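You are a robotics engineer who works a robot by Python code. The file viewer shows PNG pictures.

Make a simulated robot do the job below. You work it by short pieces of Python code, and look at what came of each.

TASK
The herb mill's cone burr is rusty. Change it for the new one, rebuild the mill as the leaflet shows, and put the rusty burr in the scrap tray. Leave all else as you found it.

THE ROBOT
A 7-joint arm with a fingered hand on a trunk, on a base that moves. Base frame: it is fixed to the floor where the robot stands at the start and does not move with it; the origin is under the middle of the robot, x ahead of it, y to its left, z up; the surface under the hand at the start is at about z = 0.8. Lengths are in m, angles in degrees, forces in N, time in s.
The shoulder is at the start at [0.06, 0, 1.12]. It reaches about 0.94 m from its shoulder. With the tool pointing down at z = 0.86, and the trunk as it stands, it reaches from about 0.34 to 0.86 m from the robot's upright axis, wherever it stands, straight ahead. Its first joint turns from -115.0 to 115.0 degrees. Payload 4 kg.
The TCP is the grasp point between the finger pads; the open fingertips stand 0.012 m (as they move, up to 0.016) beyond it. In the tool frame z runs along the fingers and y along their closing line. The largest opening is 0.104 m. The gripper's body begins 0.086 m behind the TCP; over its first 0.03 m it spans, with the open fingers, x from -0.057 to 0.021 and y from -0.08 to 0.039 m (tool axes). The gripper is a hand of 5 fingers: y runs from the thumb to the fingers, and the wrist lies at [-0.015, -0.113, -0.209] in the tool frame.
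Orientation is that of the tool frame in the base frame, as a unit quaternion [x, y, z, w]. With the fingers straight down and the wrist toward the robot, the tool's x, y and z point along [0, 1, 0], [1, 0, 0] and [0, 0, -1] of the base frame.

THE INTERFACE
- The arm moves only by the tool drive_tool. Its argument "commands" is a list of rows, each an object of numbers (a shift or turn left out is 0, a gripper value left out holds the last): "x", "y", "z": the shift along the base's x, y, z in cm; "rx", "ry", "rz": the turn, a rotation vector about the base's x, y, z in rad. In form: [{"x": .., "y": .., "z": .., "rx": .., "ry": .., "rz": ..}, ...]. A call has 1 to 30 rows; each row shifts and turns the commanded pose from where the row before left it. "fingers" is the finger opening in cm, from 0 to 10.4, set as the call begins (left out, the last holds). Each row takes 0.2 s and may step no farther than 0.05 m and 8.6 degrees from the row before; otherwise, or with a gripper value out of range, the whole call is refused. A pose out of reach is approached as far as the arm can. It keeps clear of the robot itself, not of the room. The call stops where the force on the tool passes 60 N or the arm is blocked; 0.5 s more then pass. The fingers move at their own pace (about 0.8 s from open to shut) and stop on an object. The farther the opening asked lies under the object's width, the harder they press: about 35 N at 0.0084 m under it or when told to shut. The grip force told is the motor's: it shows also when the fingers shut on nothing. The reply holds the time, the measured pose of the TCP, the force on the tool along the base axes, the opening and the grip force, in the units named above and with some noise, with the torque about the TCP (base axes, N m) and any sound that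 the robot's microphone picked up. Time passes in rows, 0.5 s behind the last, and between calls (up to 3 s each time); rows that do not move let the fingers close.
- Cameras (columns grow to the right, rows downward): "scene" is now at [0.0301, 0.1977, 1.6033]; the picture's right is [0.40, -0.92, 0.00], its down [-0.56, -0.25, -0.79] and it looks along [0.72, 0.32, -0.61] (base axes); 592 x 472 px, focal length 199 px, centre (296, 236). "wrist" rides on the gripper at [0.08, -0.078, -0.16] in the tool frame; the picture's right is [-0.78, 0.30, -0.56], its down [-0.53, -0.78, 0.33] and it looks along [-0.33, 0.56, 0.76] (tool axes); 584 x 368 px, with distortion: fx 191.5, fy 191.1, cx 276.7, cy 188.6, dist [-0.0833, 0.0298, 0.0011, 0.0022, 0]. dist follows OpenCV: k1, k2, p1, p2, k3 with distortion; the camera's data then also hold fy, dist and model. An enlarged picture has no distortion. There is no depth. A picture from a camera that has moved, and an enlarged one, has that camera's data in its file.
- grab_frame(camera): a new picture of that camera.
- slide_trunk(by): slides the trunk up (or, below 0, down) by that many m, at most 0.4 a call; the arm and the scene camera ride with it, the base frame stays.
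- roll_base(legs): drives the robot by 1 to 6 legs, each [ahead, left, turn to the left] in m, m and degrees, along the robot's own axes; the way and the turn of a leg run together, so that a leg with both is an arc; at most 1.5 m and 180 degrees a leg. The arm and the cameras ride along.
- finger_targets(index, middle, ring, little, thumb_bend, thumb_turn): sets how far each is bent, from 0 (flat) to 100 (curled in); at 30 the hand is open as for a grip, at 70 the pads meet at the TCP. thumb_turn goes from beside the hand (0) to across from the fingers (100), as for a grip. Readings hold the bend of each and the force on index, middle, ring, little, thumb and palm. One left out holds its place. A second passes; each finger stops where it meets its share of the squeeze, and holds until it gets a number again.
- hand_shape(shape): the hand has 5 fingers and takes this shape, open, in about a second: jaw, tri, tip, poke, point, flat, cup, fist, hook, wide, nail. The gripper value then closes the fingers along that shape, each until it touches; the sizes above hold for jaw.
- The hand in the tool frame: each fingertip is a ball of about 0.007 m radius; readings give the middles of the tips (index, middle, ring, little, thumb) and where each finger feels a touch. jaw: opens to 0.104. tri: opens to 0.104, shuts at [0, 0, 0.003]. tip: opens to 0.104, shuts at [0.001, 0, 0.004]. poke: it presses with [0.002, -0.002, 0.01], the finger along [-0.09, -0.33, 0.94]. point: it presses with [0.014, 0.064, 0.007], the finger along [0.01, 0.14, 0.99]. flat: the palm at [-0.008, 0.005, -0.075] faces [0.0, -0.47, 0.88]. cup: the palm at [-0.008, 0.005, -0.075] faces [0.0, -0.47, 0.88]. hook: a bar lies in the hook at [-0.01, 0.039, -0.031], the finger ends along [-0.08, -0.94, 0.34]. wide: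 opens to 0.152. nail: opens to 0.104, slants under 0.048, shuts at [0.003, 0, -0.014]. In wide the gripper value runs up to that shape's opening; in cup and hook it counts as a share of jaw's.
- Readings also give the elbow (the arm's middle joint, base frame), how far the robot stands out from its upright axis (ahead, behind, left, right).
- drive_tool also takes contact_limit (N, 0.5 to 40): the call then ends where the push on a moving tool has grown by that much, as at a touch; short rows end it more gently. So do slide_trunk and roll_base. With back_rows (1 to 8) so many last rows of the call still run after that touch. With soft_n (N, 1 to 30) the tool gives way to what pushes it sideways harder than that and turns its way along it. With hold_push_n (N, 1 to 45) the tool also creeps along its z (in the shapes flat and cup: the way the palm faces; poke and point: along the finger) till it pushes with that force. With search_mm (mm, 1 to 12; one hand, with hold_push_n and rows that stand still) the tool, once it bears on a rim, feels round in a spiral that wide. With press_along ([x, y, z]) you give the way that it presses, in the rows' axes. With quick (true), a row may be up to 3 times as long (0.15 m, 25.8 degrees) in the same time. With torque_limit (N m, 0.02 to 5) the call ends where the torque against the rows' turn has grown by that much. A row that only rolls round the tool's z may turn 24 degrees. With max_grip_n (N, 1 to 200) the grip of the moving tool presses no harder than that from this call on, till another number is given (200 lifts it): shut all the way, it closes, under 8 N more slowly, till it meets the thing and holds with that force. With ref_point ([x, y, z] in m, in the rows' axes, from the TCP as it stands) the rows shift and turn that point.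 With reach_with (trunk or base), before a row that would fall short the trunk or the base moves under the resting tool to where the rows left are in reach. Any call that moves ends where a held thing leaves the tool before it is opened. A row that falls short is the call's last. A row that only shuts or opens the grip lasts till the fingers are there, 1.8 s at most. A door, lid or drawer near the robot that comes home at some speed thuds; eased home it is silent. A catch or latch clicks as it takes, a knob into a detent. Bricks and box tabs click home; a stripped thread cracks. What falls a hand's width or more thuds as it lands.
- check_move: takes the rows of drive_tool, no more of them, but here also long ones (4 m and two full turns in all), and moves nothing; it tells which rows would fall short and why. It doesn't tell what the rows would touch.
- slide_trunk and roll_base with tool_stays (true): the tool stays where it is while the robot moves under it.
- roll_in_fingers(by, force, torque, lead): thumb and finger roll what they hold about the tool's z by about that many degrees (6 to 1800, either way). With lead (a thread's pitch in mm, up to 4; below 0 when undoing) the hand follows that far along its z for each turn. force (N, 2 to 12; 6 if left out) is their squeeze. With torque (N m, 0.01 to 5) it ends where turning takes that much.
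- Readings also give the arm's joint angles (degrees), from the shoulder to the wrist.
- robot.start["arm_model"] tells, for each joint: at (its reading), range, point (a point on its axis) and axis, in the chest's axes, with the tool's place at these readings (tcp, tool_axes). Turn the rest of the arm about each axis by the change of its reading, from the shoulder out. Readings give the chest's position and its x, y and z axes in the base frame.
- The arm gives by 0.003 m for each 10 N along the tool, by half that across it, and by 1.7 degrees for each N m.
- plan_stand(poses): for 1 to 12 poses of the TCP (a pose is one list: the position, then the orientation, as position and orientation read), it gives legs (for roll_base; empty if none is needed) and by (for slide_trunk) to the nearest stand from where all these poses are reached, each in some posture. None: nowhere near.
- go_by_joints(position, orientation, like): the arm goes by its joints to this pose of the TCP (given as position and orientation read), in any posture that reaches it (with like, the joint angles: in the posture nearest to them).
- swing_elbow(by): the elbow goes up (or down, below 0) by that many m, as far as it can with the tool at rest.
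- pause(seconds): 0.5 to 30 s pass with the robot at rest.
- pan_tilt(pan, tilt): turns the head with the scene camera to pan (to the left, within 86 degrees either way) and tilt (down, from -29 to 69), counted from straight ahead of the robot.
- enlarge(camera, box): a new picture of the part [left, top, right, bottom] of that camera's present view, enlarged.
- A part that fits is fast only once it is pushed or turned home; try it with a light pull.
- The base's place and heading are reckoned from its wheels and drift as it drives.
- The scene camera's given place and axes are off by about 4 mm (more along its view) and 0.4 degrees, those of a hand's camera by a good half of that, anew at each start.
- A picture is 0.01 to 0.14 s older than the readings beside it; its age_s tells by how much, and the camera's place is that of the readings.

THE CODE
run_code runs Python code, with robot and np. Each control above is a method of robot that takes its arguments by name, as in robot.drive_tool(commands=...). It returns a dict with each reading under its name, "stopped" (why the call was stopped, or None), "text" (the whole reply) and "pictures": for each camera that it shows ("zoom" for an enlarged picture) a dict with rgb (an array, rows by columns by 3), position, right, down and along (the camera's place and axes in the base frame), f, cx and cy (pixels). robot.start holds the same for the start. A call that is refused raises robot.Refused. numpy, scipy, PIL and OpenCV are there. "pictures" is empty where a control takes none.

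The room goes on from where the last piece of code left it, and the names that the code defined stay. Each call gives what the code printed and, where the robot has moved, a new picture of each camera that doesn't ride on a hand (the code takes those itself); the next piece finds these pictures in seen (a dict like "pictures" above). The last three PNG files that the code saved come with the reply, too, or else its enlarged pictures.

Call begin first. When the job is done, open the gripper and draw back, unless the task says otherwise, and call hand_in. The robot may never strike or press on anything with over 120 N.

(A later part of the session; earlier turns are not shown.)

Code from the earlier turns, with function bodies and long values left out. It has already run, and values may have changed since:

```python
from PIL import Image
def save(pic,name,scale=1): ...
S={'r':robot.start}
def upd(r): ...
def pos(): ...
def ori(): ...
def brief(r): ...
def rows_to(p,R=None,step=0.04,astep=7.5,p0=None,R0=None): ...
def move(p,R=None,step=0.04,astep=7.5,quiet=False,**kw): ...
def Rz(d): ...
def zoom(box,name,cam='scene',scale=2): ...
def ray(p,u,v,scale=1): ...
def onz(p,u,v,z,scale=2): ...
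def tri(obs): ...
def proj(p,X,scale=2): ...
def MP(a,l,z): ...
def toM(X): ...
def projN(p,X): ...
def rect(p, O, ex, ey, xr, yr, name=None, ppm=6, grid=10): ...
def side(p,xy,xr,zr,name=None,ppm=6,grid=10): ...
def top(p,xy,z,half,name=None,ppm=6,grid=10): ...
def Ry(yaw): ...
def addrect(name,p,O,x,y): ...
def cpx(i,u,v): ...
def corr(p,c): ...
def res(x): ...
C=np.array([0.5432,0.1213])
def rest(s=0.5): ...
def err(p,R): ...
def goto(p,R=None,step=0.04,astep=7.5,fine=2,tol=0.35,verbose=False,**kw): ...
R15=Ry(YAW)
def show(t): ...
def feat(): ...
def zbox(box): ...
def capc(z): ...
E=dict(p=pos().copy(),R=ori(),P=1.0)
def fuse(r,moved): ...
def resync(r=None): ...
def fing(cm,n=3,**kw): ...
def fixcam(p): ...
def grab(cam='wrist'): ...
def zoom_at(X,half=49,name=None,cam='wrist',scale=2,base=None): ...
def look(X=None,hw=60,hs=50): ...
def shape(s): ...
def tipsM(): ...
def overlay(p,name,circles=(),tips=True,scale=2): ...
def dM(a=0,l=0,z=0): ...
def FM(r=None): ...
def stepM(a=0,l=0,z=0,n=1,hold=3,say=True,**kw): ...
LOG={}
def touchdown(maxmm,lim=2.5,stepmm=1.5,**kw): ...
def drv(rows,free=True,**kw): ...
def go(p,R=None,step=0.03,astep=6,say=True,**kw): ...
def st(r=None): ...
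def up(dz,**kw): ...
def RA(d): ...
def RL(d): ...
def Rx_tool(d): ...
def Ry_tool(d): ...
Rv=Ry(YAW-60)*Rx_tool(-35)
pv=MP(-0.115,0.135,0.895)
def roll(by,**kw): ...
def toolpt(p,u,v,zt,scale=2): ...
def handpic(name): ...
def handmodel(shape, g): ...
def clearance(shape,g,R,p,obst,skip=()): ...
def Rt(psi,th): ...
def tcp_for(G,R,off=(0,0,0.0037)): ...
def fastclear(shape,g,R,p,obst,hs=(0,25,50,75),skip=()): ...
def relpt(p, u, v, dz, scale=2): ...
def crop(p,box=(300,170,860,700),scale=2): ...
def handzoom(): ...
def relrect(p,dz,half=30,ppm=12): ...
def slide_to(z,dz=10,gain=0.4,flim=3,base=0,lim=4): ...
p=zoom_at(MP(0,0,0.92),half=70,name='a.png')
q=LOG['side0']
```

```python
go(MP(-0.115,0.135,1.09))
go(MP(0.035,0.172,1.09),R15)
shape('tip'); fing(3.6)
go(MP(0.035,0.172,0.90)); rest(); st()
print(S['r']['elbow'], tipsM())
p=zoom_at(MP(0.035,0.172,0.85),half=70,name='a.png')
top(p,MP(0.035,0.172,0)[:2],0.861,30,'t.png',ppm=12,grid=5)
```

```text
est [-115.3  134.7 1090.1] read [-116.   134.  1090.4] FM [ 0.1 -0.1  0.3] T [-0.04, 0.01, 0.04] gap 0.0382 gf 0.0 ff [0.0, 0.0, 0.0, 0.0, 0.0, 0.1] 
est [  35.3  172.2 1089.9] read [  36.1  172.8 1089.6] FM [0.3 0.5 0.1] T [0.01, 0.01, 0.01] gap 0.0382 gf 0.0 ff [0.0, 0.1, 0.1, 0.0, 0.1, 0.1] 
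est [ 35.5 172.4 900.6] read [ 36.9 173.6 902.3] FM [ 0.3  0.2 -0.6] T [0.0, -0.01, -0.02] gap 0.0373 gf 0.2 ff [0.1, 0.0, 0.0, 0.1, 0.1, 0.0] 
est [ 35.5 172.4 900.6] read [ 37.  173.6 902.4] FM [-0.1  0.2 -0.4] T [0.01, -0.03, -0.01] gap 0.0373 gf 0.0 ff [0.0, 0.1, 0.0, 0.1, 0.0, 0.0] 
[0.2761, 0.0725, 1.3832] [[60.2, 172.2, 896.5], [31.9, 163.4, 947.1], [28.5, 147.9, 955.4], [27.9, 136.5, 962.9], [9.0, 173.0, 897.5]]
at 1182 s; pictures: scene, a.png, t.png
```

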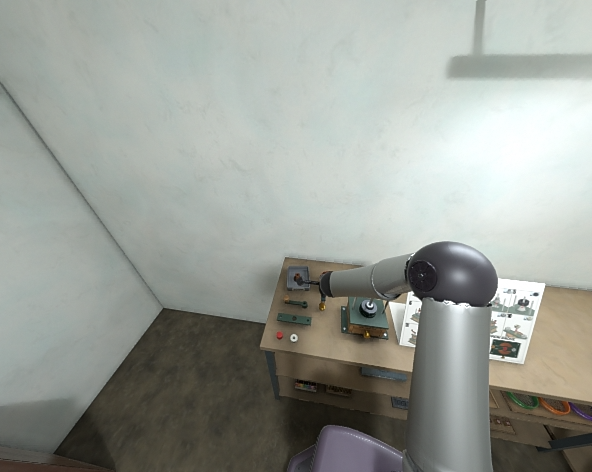

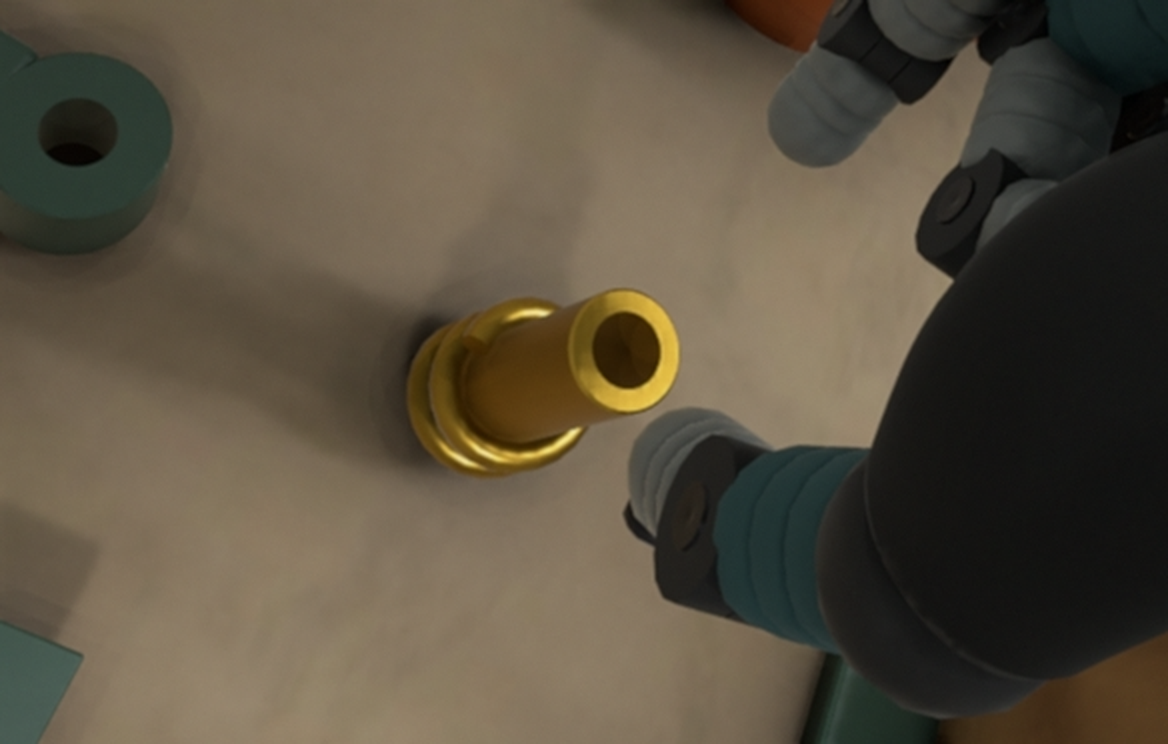

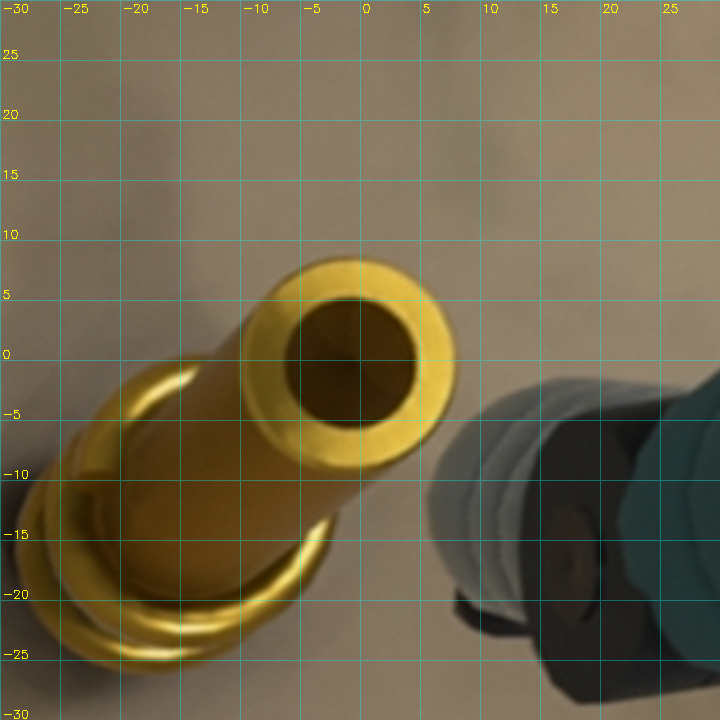

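```python
r=go(MP(0.0355,0.1726,0.8555),step=0.01,contact_limit=3); rest(); st()
p=zoom_at(MP(0.035,0.172,0.85),half=70)
overlay(p,'a.png',[(MP(0.035,0.1728,0.861),0.009)])
print(tipsM())
top(p,MP(0.035,0.172,0)[:2],0.861,30,'t.png',ppm=12,grid=5)
```

```text
est [ 35.7 173.  855.8] read [ 36.5 174.3 856.6] FM [ 0.1 -0.   0.5] T [-0.03, -0.02, -0.01] gap 0.0373 gf 0.0 ff [0.0, 0.0, 0.1, 0.1, 0.0, 0.1] 
est [ 35.7 173.  855.8] read [ 36.2 174.8 856.5] FM [ 0.1 -0.2  0.2] T [0.0, 0.03, 0.03] gap 0.0373 gf 0.0 ff [0.0, 0.1, 0.1, 0.0, 0.0, 0.0] 
[[60.4, 172.7, 851.6], [32.1, 164.0, 902.3], [28.7, 148.5, 910.6], [28.1, 137.1, 918.1], [9.2, 173.6, 852.6]]
at 1185 s; pictures: scene, a.png, t.png
```

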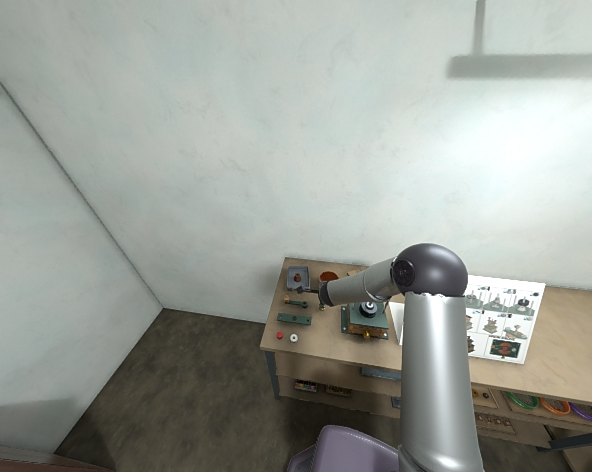

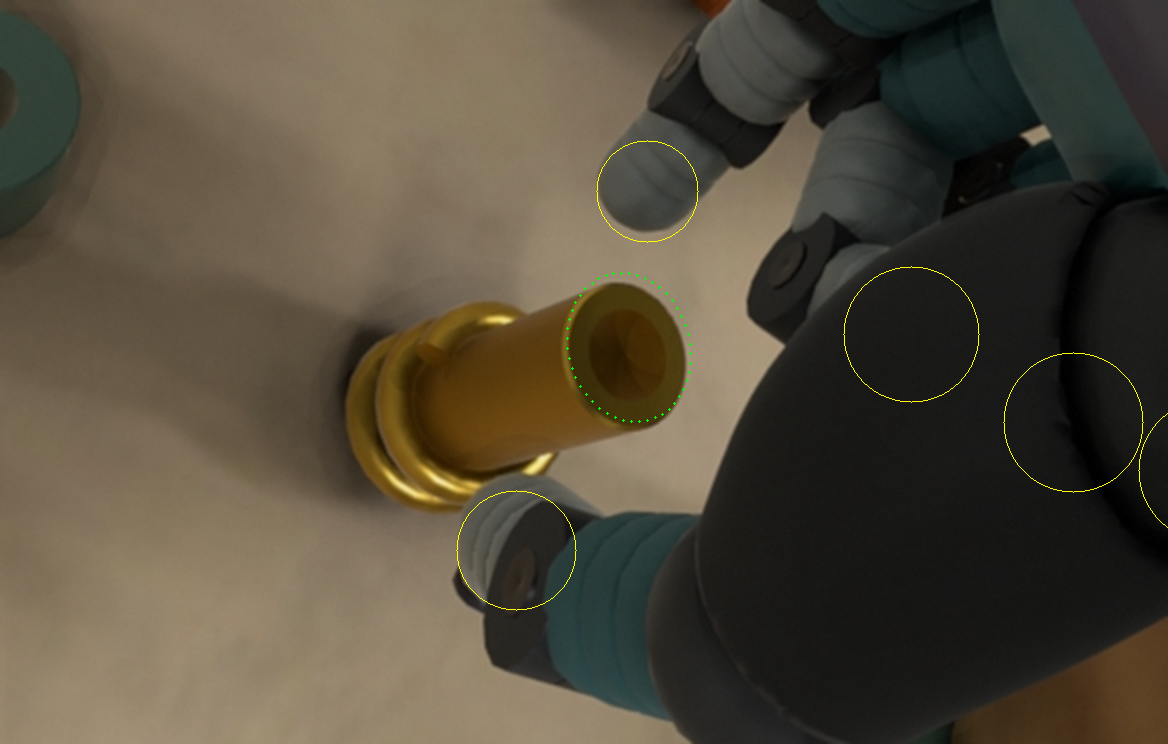

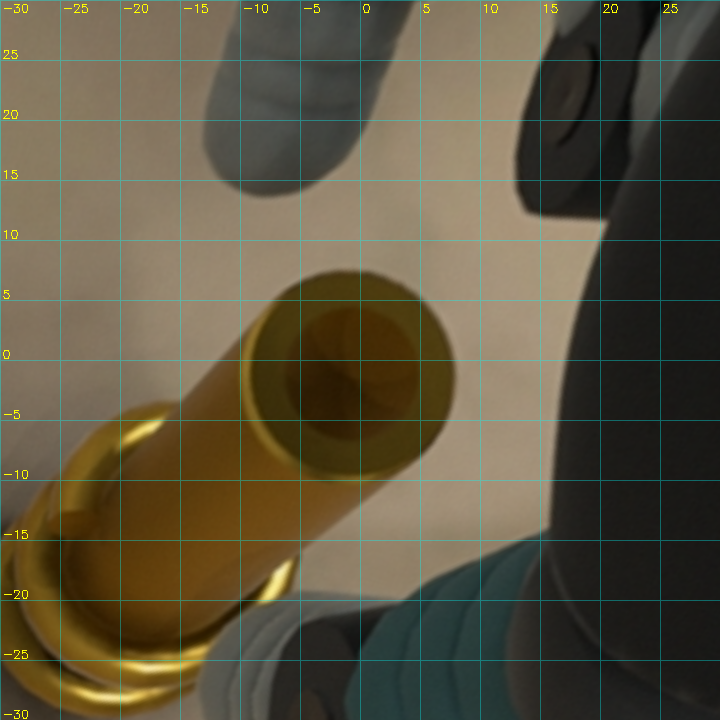

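```python
stepM(a=-1.0,hold=4)
fing(2.4); st()
p0=handzoom()
fing(0,n=6,max_grip_n=10); st(); print(tipsM())
p1=handzoom()
stepM(z=12,n=3,hold=4)
p2=handzoom()
LOG['sleeve_re']=dict(p0=p0,p1=p1,p2=p2)
a=np.hstack([p0['rgb'],p2['rgb']]); b=np.hstack([p1['rgb'],((p0['rgb'].astype(int)+p2['rgb'])//2).astype('uint8')])
Image.fromarray(np.vstack([a,b])).resize((1752,1104),Image.LANCZOS).save('a.png')
```

```text
est [ 34.7 173.  855.8] read [ 35.  174.4 855.2] FM [ 0.1 -0.2  0. ] T [-0.02, 0.01, -0.01] gap 0.0373 ff [0.1, 0.0, 0.0, 0.1, 0.0, 0.0]  []
est [ 34.7 173.  855.8] read [ 35.  174.4 855.3] FM [-0.1  0.2 -0.2] T [-0.01, -0.02, -0.02] gap 0.0251 gf 0.0 ff [0.0, 0.1, 0.0, 0.0, 0.0, 0.0] 
est [ 34.7 173.  855.8] read [ 35.  174.4 855.1] FM [-0.3  0.1  0.2] T [-0.04, -0.03, 0.03] gap 0.0138 gf 10.0 ff [8.3, 0.0, 0.0, 0.1, 8.5, 0.1] 
[[47.5, 173.9, 851.1], [32.2, 164.5, 912.8], [28.8, 147.9, 919.3], [29.2, 135.9, 926.1], [19.2, 172.7, 852.5]]
est [ 34.7 173.  867.8] read [ 35.  173.6 868.7] FM [-0.2  0.3 -0.6] T [0.01, -0.01, 0.01] gap 0.0138 ff [8.3, 0.1, 0.1, 0.0, 8.5, 0.0]  []
at 1192 s; pictures: scene, a.png
```

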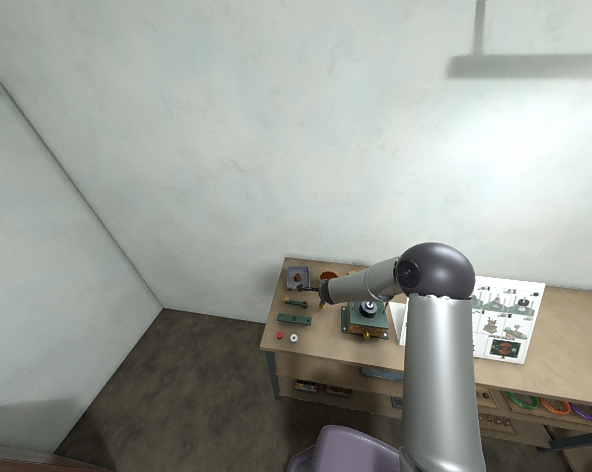

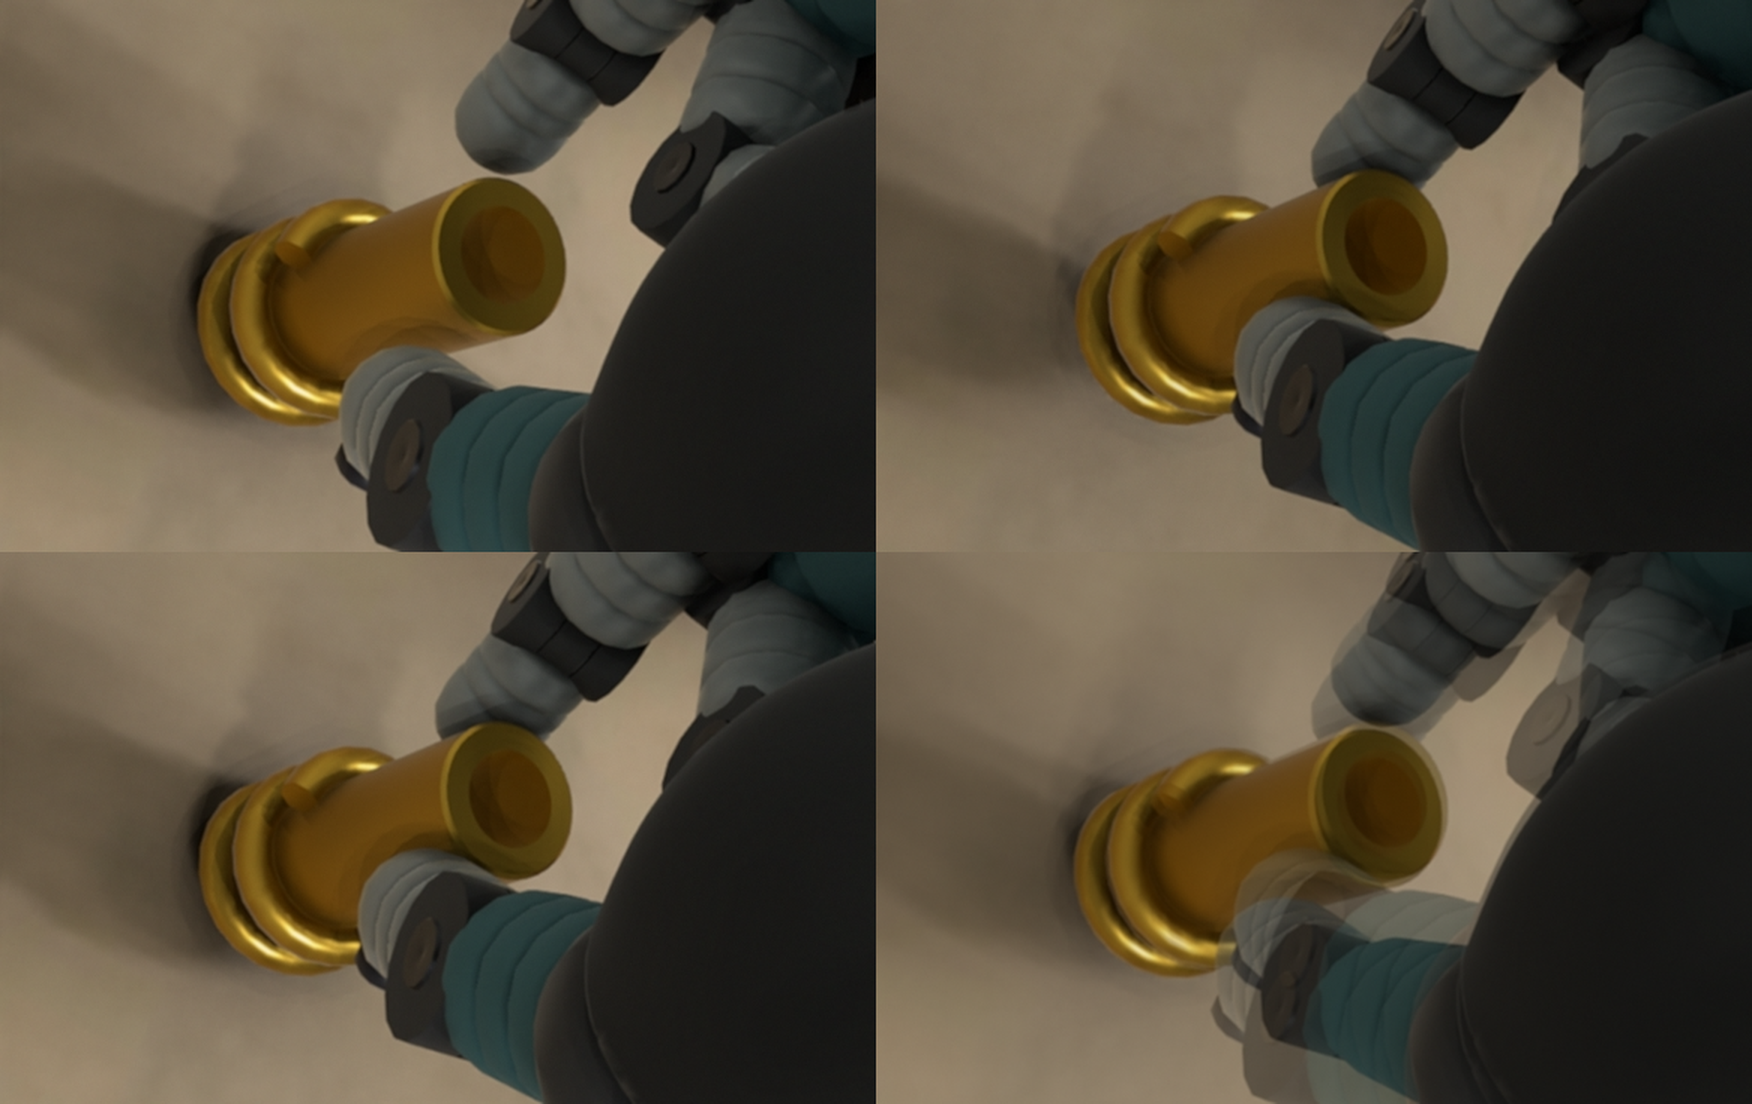

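```python
go(np.r_[E['p'][:2],1.13],step=0.02)
go(MP(0.001,0,1.13),step=0.015); rest(); st(); print(S['r']['elbow'])
p=zoom_at(MP(0,0,1.05),half=60)
overlay(p,'a.png',[(MP(0,0,1.035),0.004),(MP(0,0,0.9175),0.0295)],tips=False)
top(p,C,1.035,25,'t.png',ppm=14,grid=5)
p3=handzoom()
Image.fromarray(((LOG['sleeve_re']['p2']['rgb'].astype(int)+p3['rgb'])//2).astype('uint8')).resize((1168,736),Image.LANCZOS).save('b.png')
```

```text
est [  35.   173.3 1129.7] read [  35.8  174.2 1129.1] FM [-0.2 -0.1 -0.4] T [0.0, 0.04, -0.02] gap 0.0138 gf 9.9 ff [8.1, 0.0, 0.0, 0.0, 8.4, 0.0] 
est [   0.8   -0.3 1130.1] read [   0.4   -1.1 1130.3] FM [-0.2 -0.1 -0.6] T [0.01, 0.02, -0.03] gap 0.0138 gf 10.1 ff [8.1, 0.0, 0.1, 0.0, 8.4, 0.0] 
est [   0.8   -0.3 1130.1] read [   0.3   -1.  1130.3] FM [ 0.4 -0.1 -0.8] T [0.02, -0.02, -0.01] gap 0.0138 gf 10.1 ff [8.1, 0.1, 0.1, 0.1, 8.4, 0.0] 
[0.1197, -0.0522, 1.4596]
at 1200 s; pictures: scene, a.png, t.png, b.png
```

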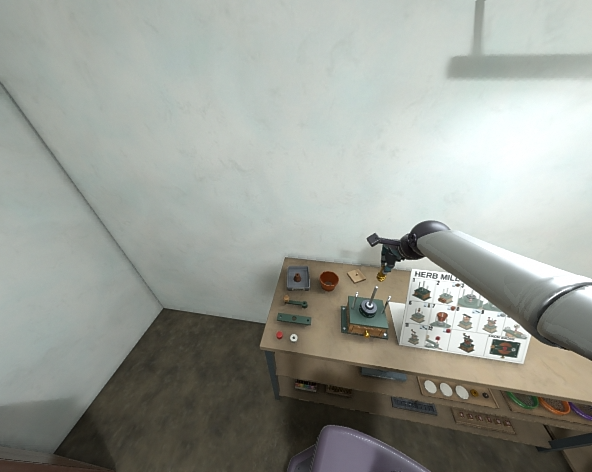

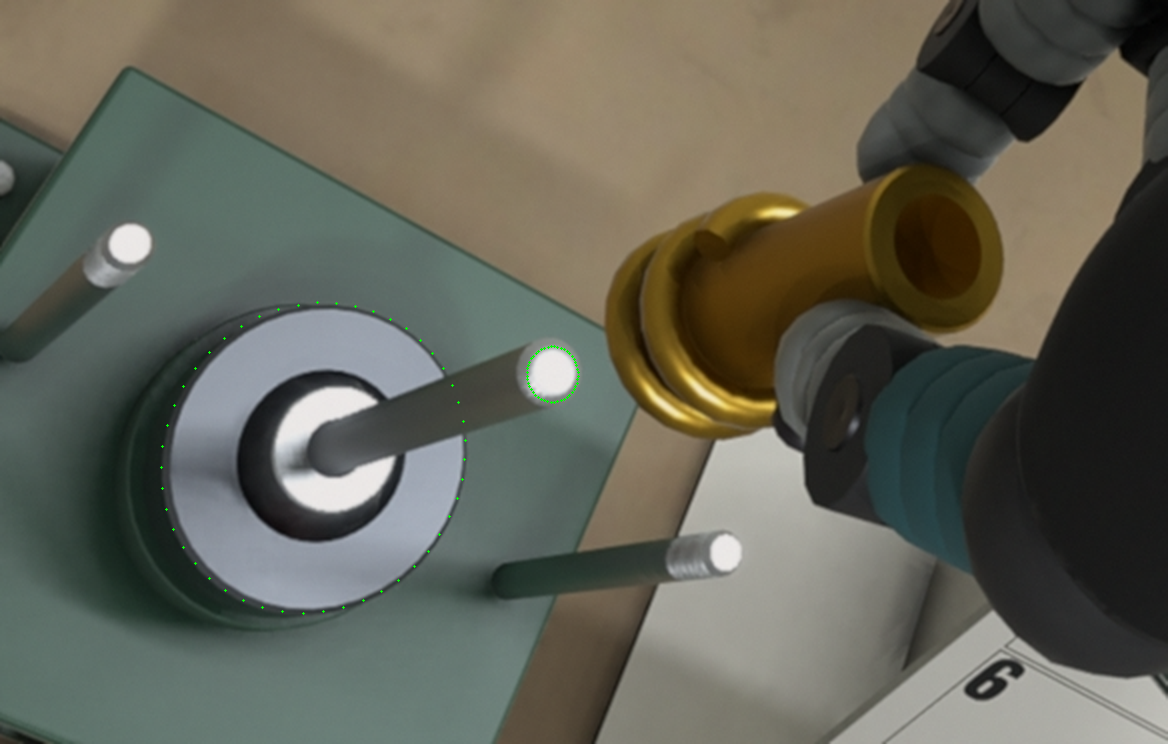

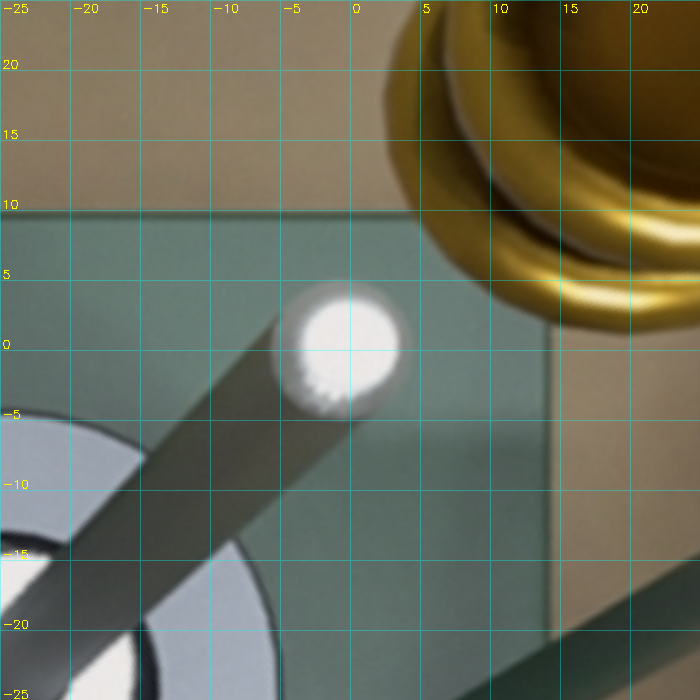

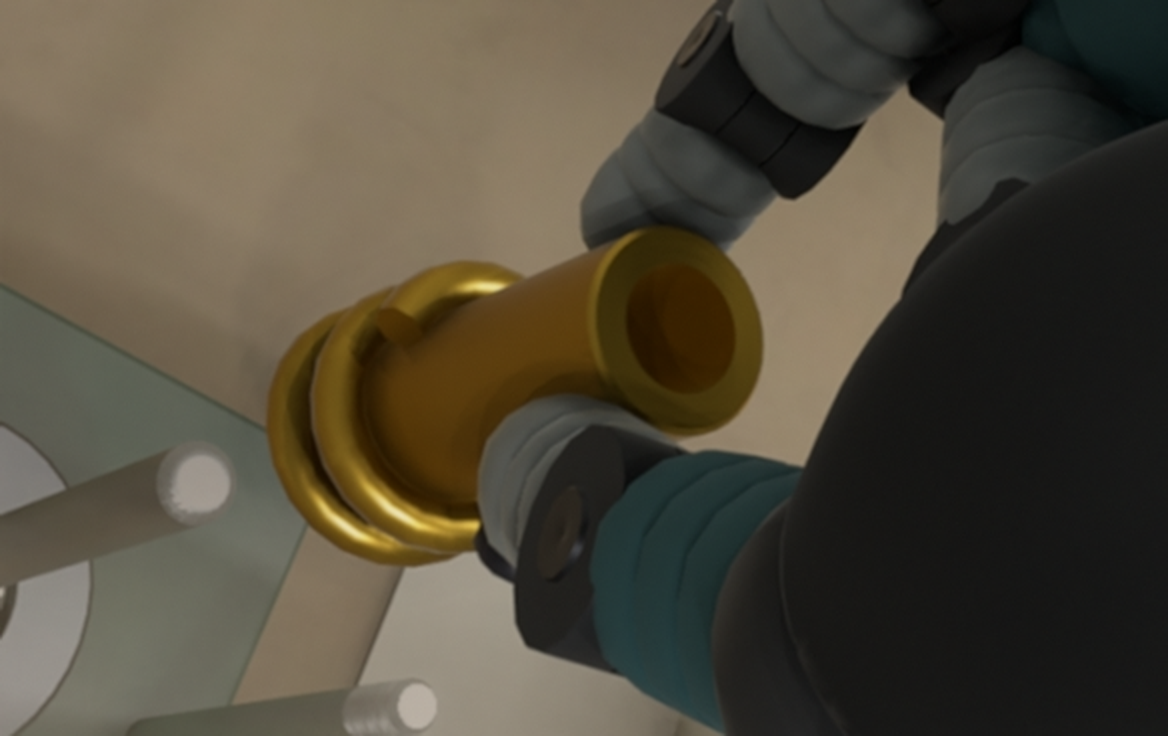

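```python
stepM(a=0.4,l=0.3,z=-34,n=6,hold=4,contact_limit=3)
s=zoom_at(MP(0,0,1.04),half=25,name='c.png',cam='scene')
r=touchdown(15,lim=2,stepmm=1.0)
rest(); st()
p=zoom_at(MP(0,0,1.05),half=60,name='a.png')
```

```text
est [   1.2   -0.  1096.1] read [   1.     0.2 1094.9] FM [ 0.  -0.1 -0.8] T [0.02, -0.02, -0.01] gap 0.0138 ff [7.8, 0.0, 0.0, 0.0, 8.0, 0.1]  []
est [   1.2   -0.  1081.1] read [   0.4   -0.4 1081. ] FM [ 0.9  0.9 -2.1] T [0.03, 0.03, -0.03] gap 0.0138 gf 9.6 ff [8.3, 0.0, 0.0, 0.0, 8.4, 0.0] 
est [   1.2   -0.  1081.1] read [   0.8   -0.  1081. ] FM [ 0.4 -0.1 -1. ] T [0.01, 0.01, -0.02] gap 0.0138 gf 9.2 ff [8.2, 0.1, 0.0, 0.0, 8.5, 0.0]
at 1206 s; pictures: scene, c.png, a.png
```

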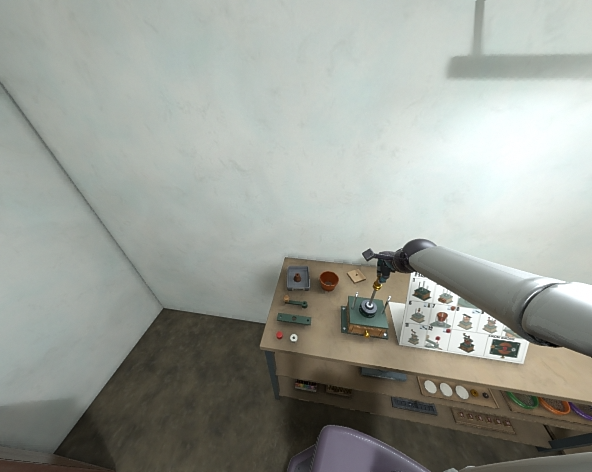

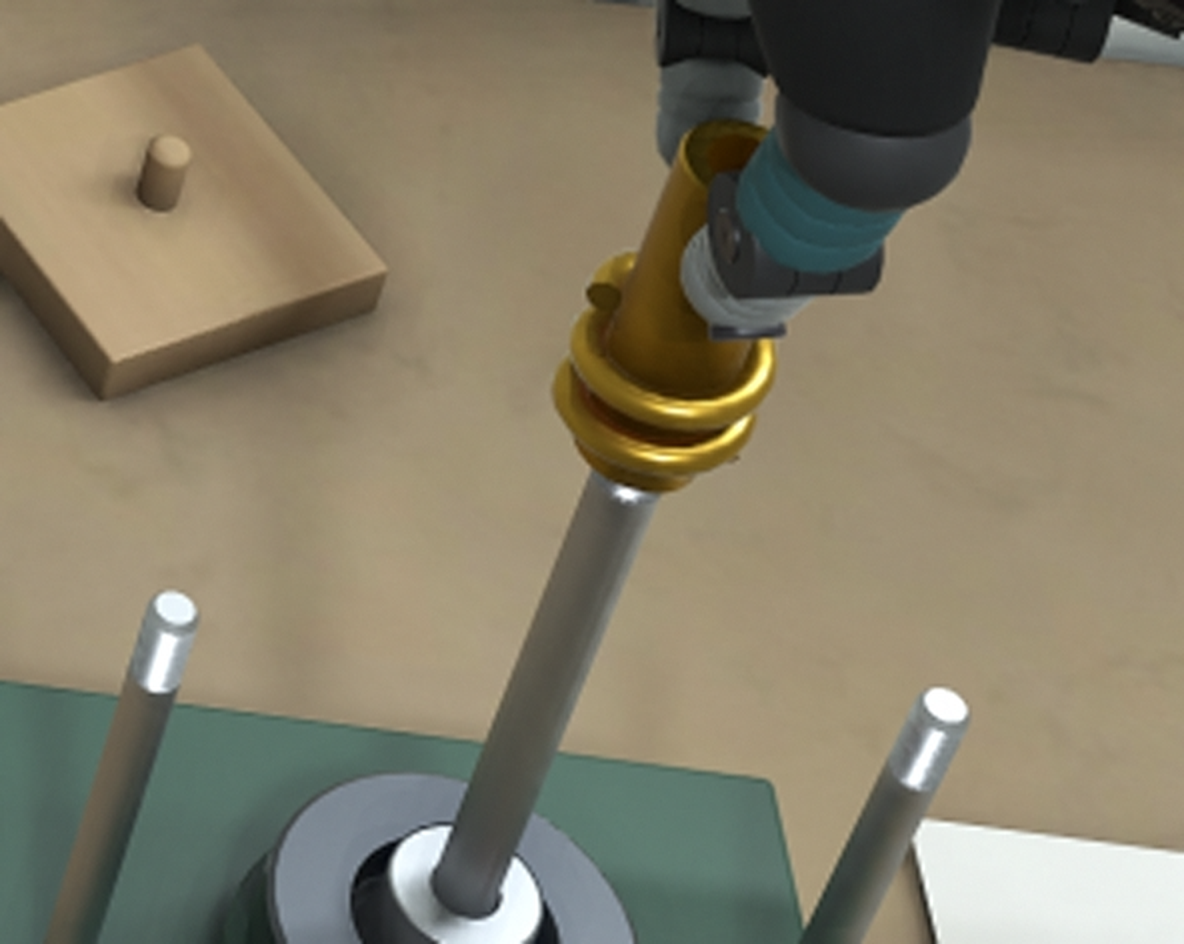

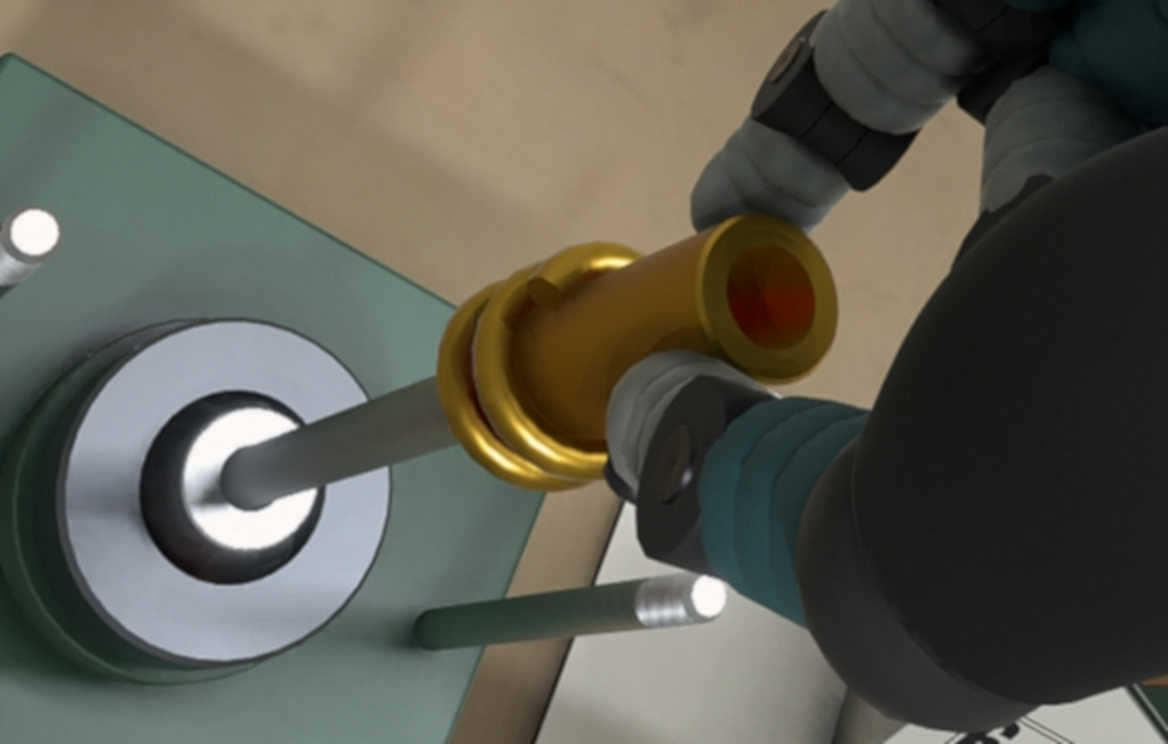

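```python
ok=slide_to(1.028,dz=12,base=-0.8)
if ok:
    G=E['p']+E['R'].apply([0,0,0.004])
    for d in (4,8,12,16):
        R=RA(d)*R15
        r=go(tcp_for(G,R,(0,0,0.004)),R,astep=2)
        if np.linalg.norm(FM()[:2])>3: break
p=zoom_at(E['p'],half=70,name='a.png')
print(S['r']['elbow'],tipsM())
```

```text
est [   1.2   -0.  1069.1] read [  -0.     1.8 1068.1] FM [-0.2 -0.1 -1. ] T [-0.01, 0.01, 0.02] gap 0.0138 ff [8.1, 0.0, 0.0, 0.0, 8.4, 0.1]  []
est [   1.2   -0.  1057.1] read [   0.3    0.6 1054.5] FM [ 0.2 -0.3 -1. ] T [-0.03, -0.03, 0.03] gap 0.0138 ff [8.2, 0.0, 0.0, 0.0, 8.4, 0.1]  []
est [   1.2   -0.  1045.1] read [   0.6    0.6 1043.3] FM [ 0.4 -0.2 -1. ] T [-0.05, 0.0, 0.01] gap 0.0138 ff [8.3, 0.0, 0.0, 0.0, 8.3, 0.1]  []
est [   1.2   -0.  1033.1] read [   0.9    0.4 1033.3] FM [ 0.3  0.1 -0.8] T [-0.03, 0.01, 0.04] gap 0.0138 ff [8.3, 0.0, 0.1, 0.1, 8.3, 0.0]  []
est [   1.2   -0.  1028. ] read [  -0.3    0.6 1026.2] FM [ 0.6  0.1 -0.8] T [-0.01, -0.02, 0.02] gap 0.0139 ff [8.3, 0.1, 0.0, 0.0, 8.1, 0.0]  []
est [   1.2   -0.3 1028. ] read [  -0.9    0.2 1027.4] FM [-0.1 -0.2 -0.8] T [-0.02, -0.02, 0.0] gap 0.0138 gf 10.1 ff [8.3, 0.0, 0.1, 0.1, 8.3, 0.0] 
est [   1.2   -0.6 1028. ] read [   1.3   -0.5 1027.3] FM [-0.4 -0.2 -0.9] T [-0.03, 0.0, 0.0] gap 0.0138 gf 9.9 ff [8.4, 0.0, 0.0, 0.1, 8.3, 0.1] 
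est [   1.2   -0.9 1027.9] read [   0.4   -0.8 1027.6] FM [-0.3  0.2 -1. ] T [-0.04, -0.01, -0.03] gap 0.0138 gf 9.5 ff [8.3, 0.0, 0.0, 0.0, 8.3, 0.0] 
est [   1.2   -1.1 1027.8] read [   0.3   -0.1 1028.6] FM [ 0.6 -0.6 -0.9] T [-0.01, -0.03, 0.01] gap 0.0138 gf 10.6 ff [8.4, 0.0, 0.0, 0.0, 8.3, 0.1] 
[0.1896, -0.1385, 1.4134] [[13.4, 0.9, 1024.4], [-1.0, -24.7, 1083.6], [-2.8, -43.4, 1084.3], [-4.6, -56.2, 1085.3], [-12.4, -0.2, 1024.4]]
at 1219 s; pictures: scene, a.png
```

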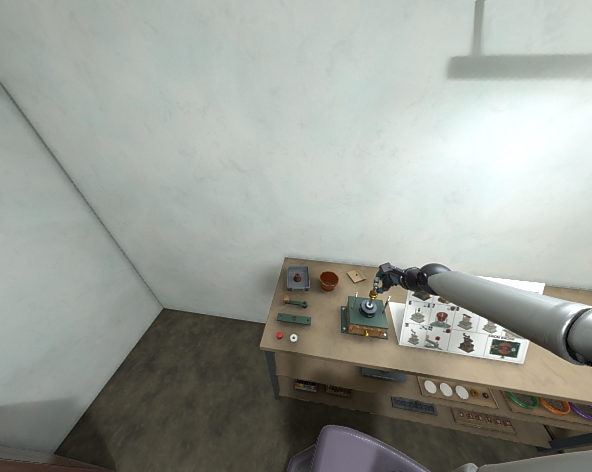

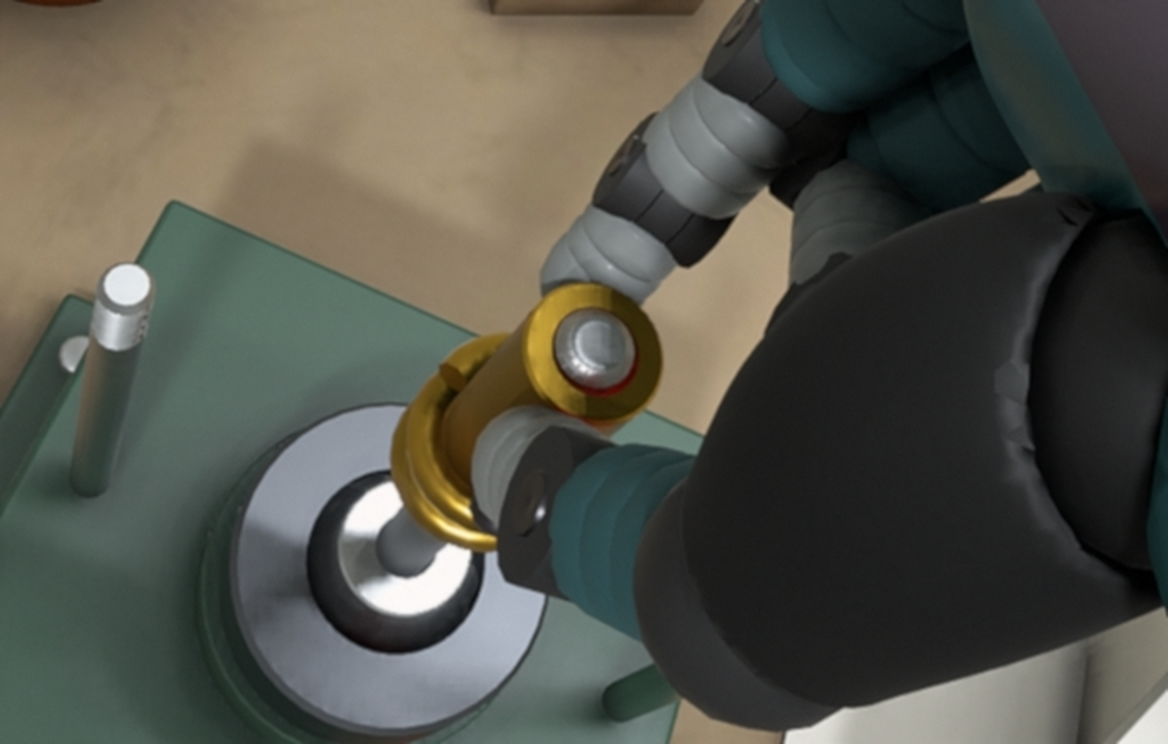

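```python
ok=slide_to(0.987,dz=9,base=-0.8)
if ok:
    for i in range(9):
        r=stepM(z=-1.0,hold=4)
        if FM()[2]>0.8: break
p=zoom_at(E['p'],half=70,name='a.png')
```

```text
est [   1.5   -1.3 1018.8] read [   1.1   -0.6 1017.8] FM [-0.2  0.2 -0.8] T [-0.01, 0.01, 0.01] gap 0.0139 ff [8.4, 0.1, 0.0, 0.0, 8.4, 0.1]  []
est [   1.5   -1.3 1009.8] read [  -0.1   -1.5 1009. ] FM [-0.1  0.3 -0.9] T [-0.03, -0.02, 0.0] gap 0.0139 ff [8.2, 0.0, 0.0, 0.0, 8.4, 0.0]  []
est [   1.5   -1.3 1000.8] read [   1.    -1.8 1001. ] FM [ 0.   0.1 -0.9] T [-0.02, -0.01, -0.05] gap 0.0139 ff [8.4, 0.0, 0.0, 0.0, 8.3, 0.0]  []
est [  1.5  -1.3 991.8] read [  2.1  -1.1 992.2] FM [-0.2 -0.2 -1.1] T [-0.02, 0.0, -0.01] gap 0.0139 ff [8.3, 0.0, 0.0, 0.0, 8.3, 0.0]  []
est [  1.5  -1.3 987. ] read [  0.5  -1.6 986.1] FM [ 0.2 -0.2 -0.7] T [-0.01, 0.02, -0.02] gap 0.0138 ff [8.4, 0.0, 0.0, 0.0, 8.2, 0.0]  []
est [  1.5  -1.3 986. ] read [  0.8  -0.5 986.5] FM [ 0.   0.6 -0.8] T [-0.01, 0.01, 0.01] gap 0.0138 ff [8.5, 0.1, 0.0, 0.1, 8.7, 0.1]  []
est [  1.5  -1.3 985. ] read [  1.4  -1.4 985. ] FM [ 0.   0.5 -0.7] T [-0.04, 0.03, -0.01] gap 0.0138 ff [8.7, 0.1, 0.0, 0.0, 8.5, 0.0]  []
est [  1.5  -1.3 984. ] read [  1.8  -1.2 984.5] FM [-0.6  0.2 -0.5] T [0.01, -0.03, 0.01] gap 0.0128 ff [8.1, 0.0, 0.1, 0.0, 8.6, 0.1]  []
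est [  1.5  -1.3 983. ] read [  1.5  -1.5 982.4] FM [-1.1  0.1 -0.2] T [0.0, 0.0, 0.0] gap 0.0127 ff [8.4, 0.0, 0.1, 0.0, 8.8, 0.0]  []
est [  1.5  -1.3 982. ] read [  1.3  -1.7 982.1] FM [0.2 0.2 0.5] T [-0.03, -0.05, -0.02] gap 0.0127 ff [8.7, 0.0, 0.0, 0.0, 8.6, 0.1]  []
est [  1.5  -1.3 981. ] read [  0.6  -1.7 981.5] FM [-0.4  0.7  2.8] T [0.01, -0.01, 0.0] gap 0.0127 ff [8.8, 0.1, 0.0, 0.0, 9.0, 0.0]  []
at 1234 s; pictures: scene, a.png
```

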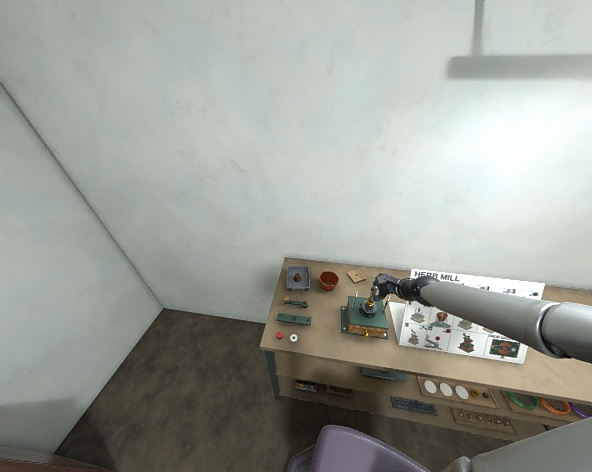

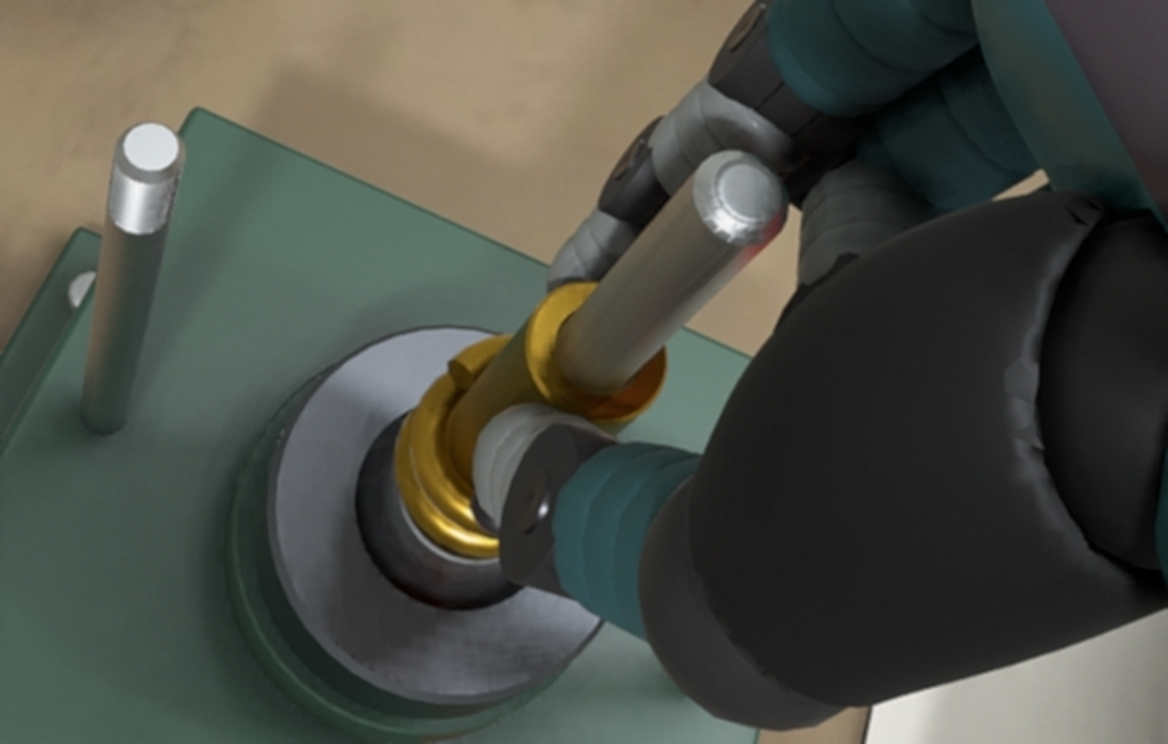

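```python
stepM(z=1.0,hold=2)
fing(3.2,n=5); st()
r=go(E['p']+[0,0,0.03],step=0.005,contact_limit=3)
if not r['stopped']:
    r=go(np.r_[E['p'][:2],1.085],step=0.01,contact_limit=3)
s=zoom_at(MP(0,0,0.96),half=30,name='c.png',cam='scene')
print(LOG['hopper_park'], toM(LOG['hopper_take']['p']))
hp=LOG['hopper_park']; hp=hp[0] if isinstance(hp,tuple) else hp
go(np.r_[hp[:2],1.085],R15)
shape('tri'); fing(10.4)
go(np.r_[hp[:2],0.93]); rest(); st(); print(S['r']['elbow'],tipsM())
p=zoom_at(np.r_[hp[:2],0.86],half=100,name='a.png')
top(p,hp[:2],0.8605,65,'t.png',ppm=7,grid=10)
```

```text
est [  1.5  -1.3 982. ] read [  0.5  -1.8 981.7] FM [-0.3  0.7  2.2] T [-0.01, 0.01, 0.01] gap 0.0127 ff [8.8, 0.1, 0.0, 0.1, 8.8, 0.0]  []
est [  1.5  -1.3 982. ] read [  0.5  -1.8 981.2] FM [ 0.2 -0.   0.4] T [-0.01, 0.01, 0.01] gap 0.032 gf 0.0 ff [0.0, 0.0, 0.1, 0.1, 0.0, 0.0] 
est [   1.4   -1.4 1011.8] read [   1.4   -1.5 1011.4] FM [-0.1 -0.7 -0.8] T [0.0, -0.04, -0.02] gap 0.032 gf 0.0 ff [0.0, 0.0, 0.0, 0.0, 0.0, 0.0] 
est [   1.4   -1.1 1085.1] read [   1.2   -0.4 1085.2] FM [ 0.8 -0.  -0.3] T [0.0, -0.02, 0.01] gap 0.032 gf 0.1 ff [0.1, 0.0, 0.1, 0.0, 0.0, 0.0] 
Traceback (most recent call last):
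  File "code101", line 7, in <module>
    print(LOG['hopper_park'], toM(LOG['hopper_take']['p']))
                                  ~~~~~~~~~~~~~~~~~~^^^^^
KeyError: 'p'
at 1242 s; pictures: scene, c.png
```

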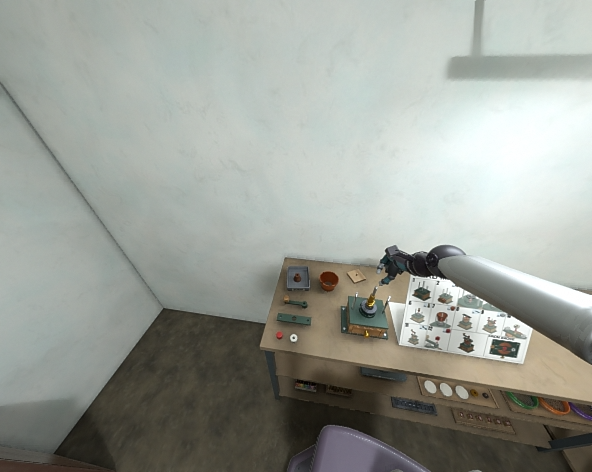

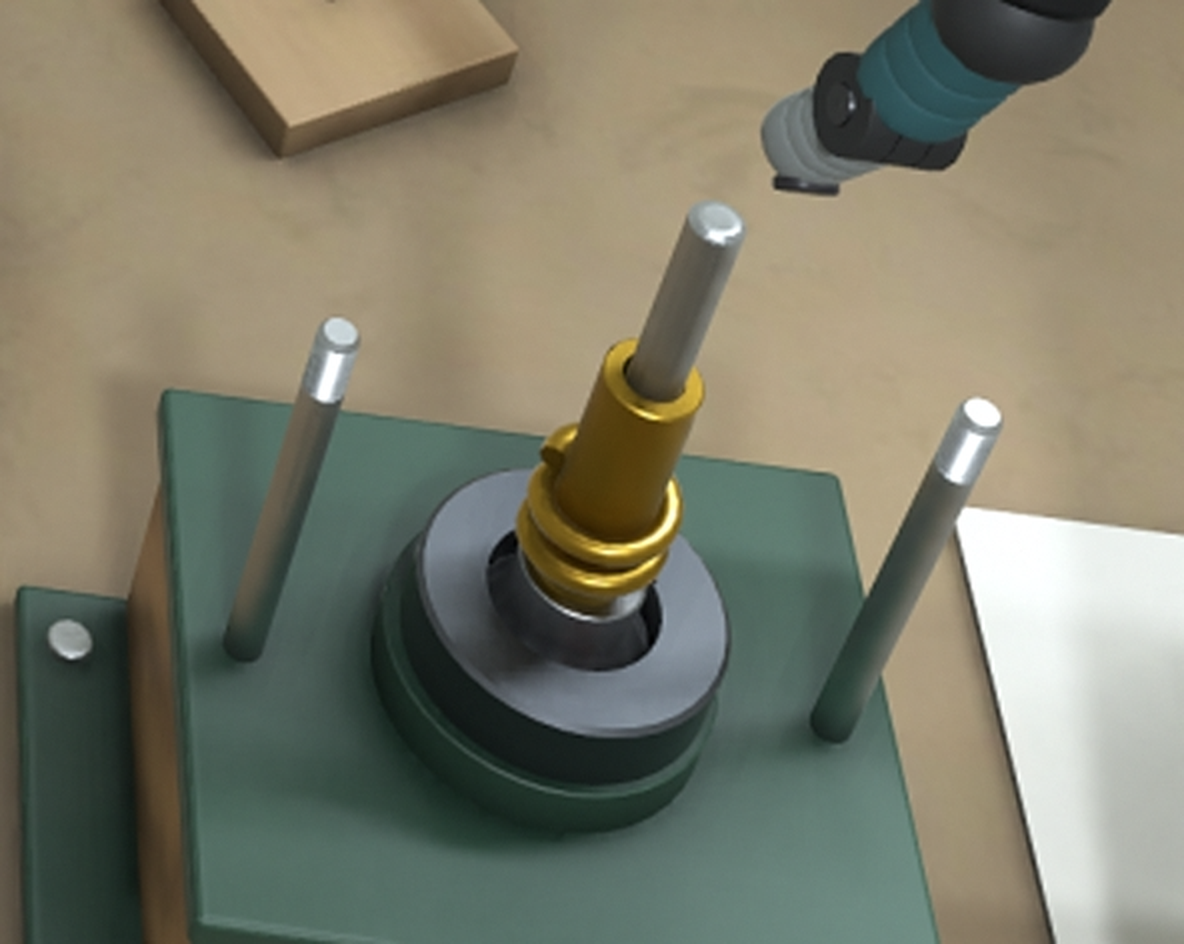

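```python
for k,v in LOG.items():
    print(k, type(v).__name__, list(v.keys()) if isinstance(v,dict) and 'rgb' not in v else '')
hp=MP(0.1648,0.1498,0.8576)
go(np.r_[hp[:2],1.085],R15)
shape('tri'); fing(10.4)
go(np.r_[hp[:2],0.91]); rest(); st(); print(S['r']['elbow'],tipsM())
p=zoom_at(np.r_[hp[:2],0.86],half=100,name='a.png')
top(p,hp[:2],0.8605,65,'t.png',ppm=7,grid=10)
```

```text
cap_take dict ['z', 'pic']
cap_park ndarray 
crank_take dict ['z', 'pic']
crank_park tuple 
spacer_take dict ['z', 'pic']
spacer_park ndarray 
side0 dict 
nutR_take dict ['z', 'pic']
nutR_park ndarray 
nutL_take dict ['z', 'pic']
nutL_park ndarray 
bridge_take dict ['z', 'pic']
bridge_park ndarray 
hopper_take dict ['z', 'pic']
hopper_park ndarray 
sleeve_take dict ['z', 'pic']
sleeve_park ndarray 
ring_take dict ['p', 'pic']
ring_park tuple 
ring_pic dict 
side_cone_old dict 
cone_take dict ['p', 'pic']
cone_top dict ['p', 'pic']
cone_free dict ['p', 'pic']
side_ring dict 
sleeve_re dict ['p0', 'p1', 'p2']
est [ 165.   150.5 1085. ] read [ 165.4  152.2 1085.1] FM [ 0.4 -0.   0.2] T [0.0, 0.01, 0.03] gap 0.032 gf 0.0 ff [0.0, 0.0, 0.1, 0.1, 0.0, 0.0] 
est [165.2 149.1 909.6] read [166.1 147.4 908.7] FM [ 0.4 -0.2 -0.3] T [-0.01, 0.03, -0.02] gap 0.0977 gf 0.0 ff [0.0, 0.1, 0.1, 0.0, 0.0, 0.1] 
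est [165.2 149.1 909.6] read [166.3 147.4 908.8] FM [-0.1 -0.4 -0.2] T [-0.02, 0.04, -0.02] gap 0.0977 gf 0.1 ff [0.0, 0.0, 0.1, 0.1, 0.0, 0.0] 
[0.3365, 0.0656, 1.3243] [[223.7, 156.6, 906.5], [223.7, 140.6, 906.0], [158.1, 124.5, 966.2], [157.6, 112.8, 971.0], [104.3, 149.3, 908.2]]
at 1249 s; pictures: scene, a.png, t.png
```

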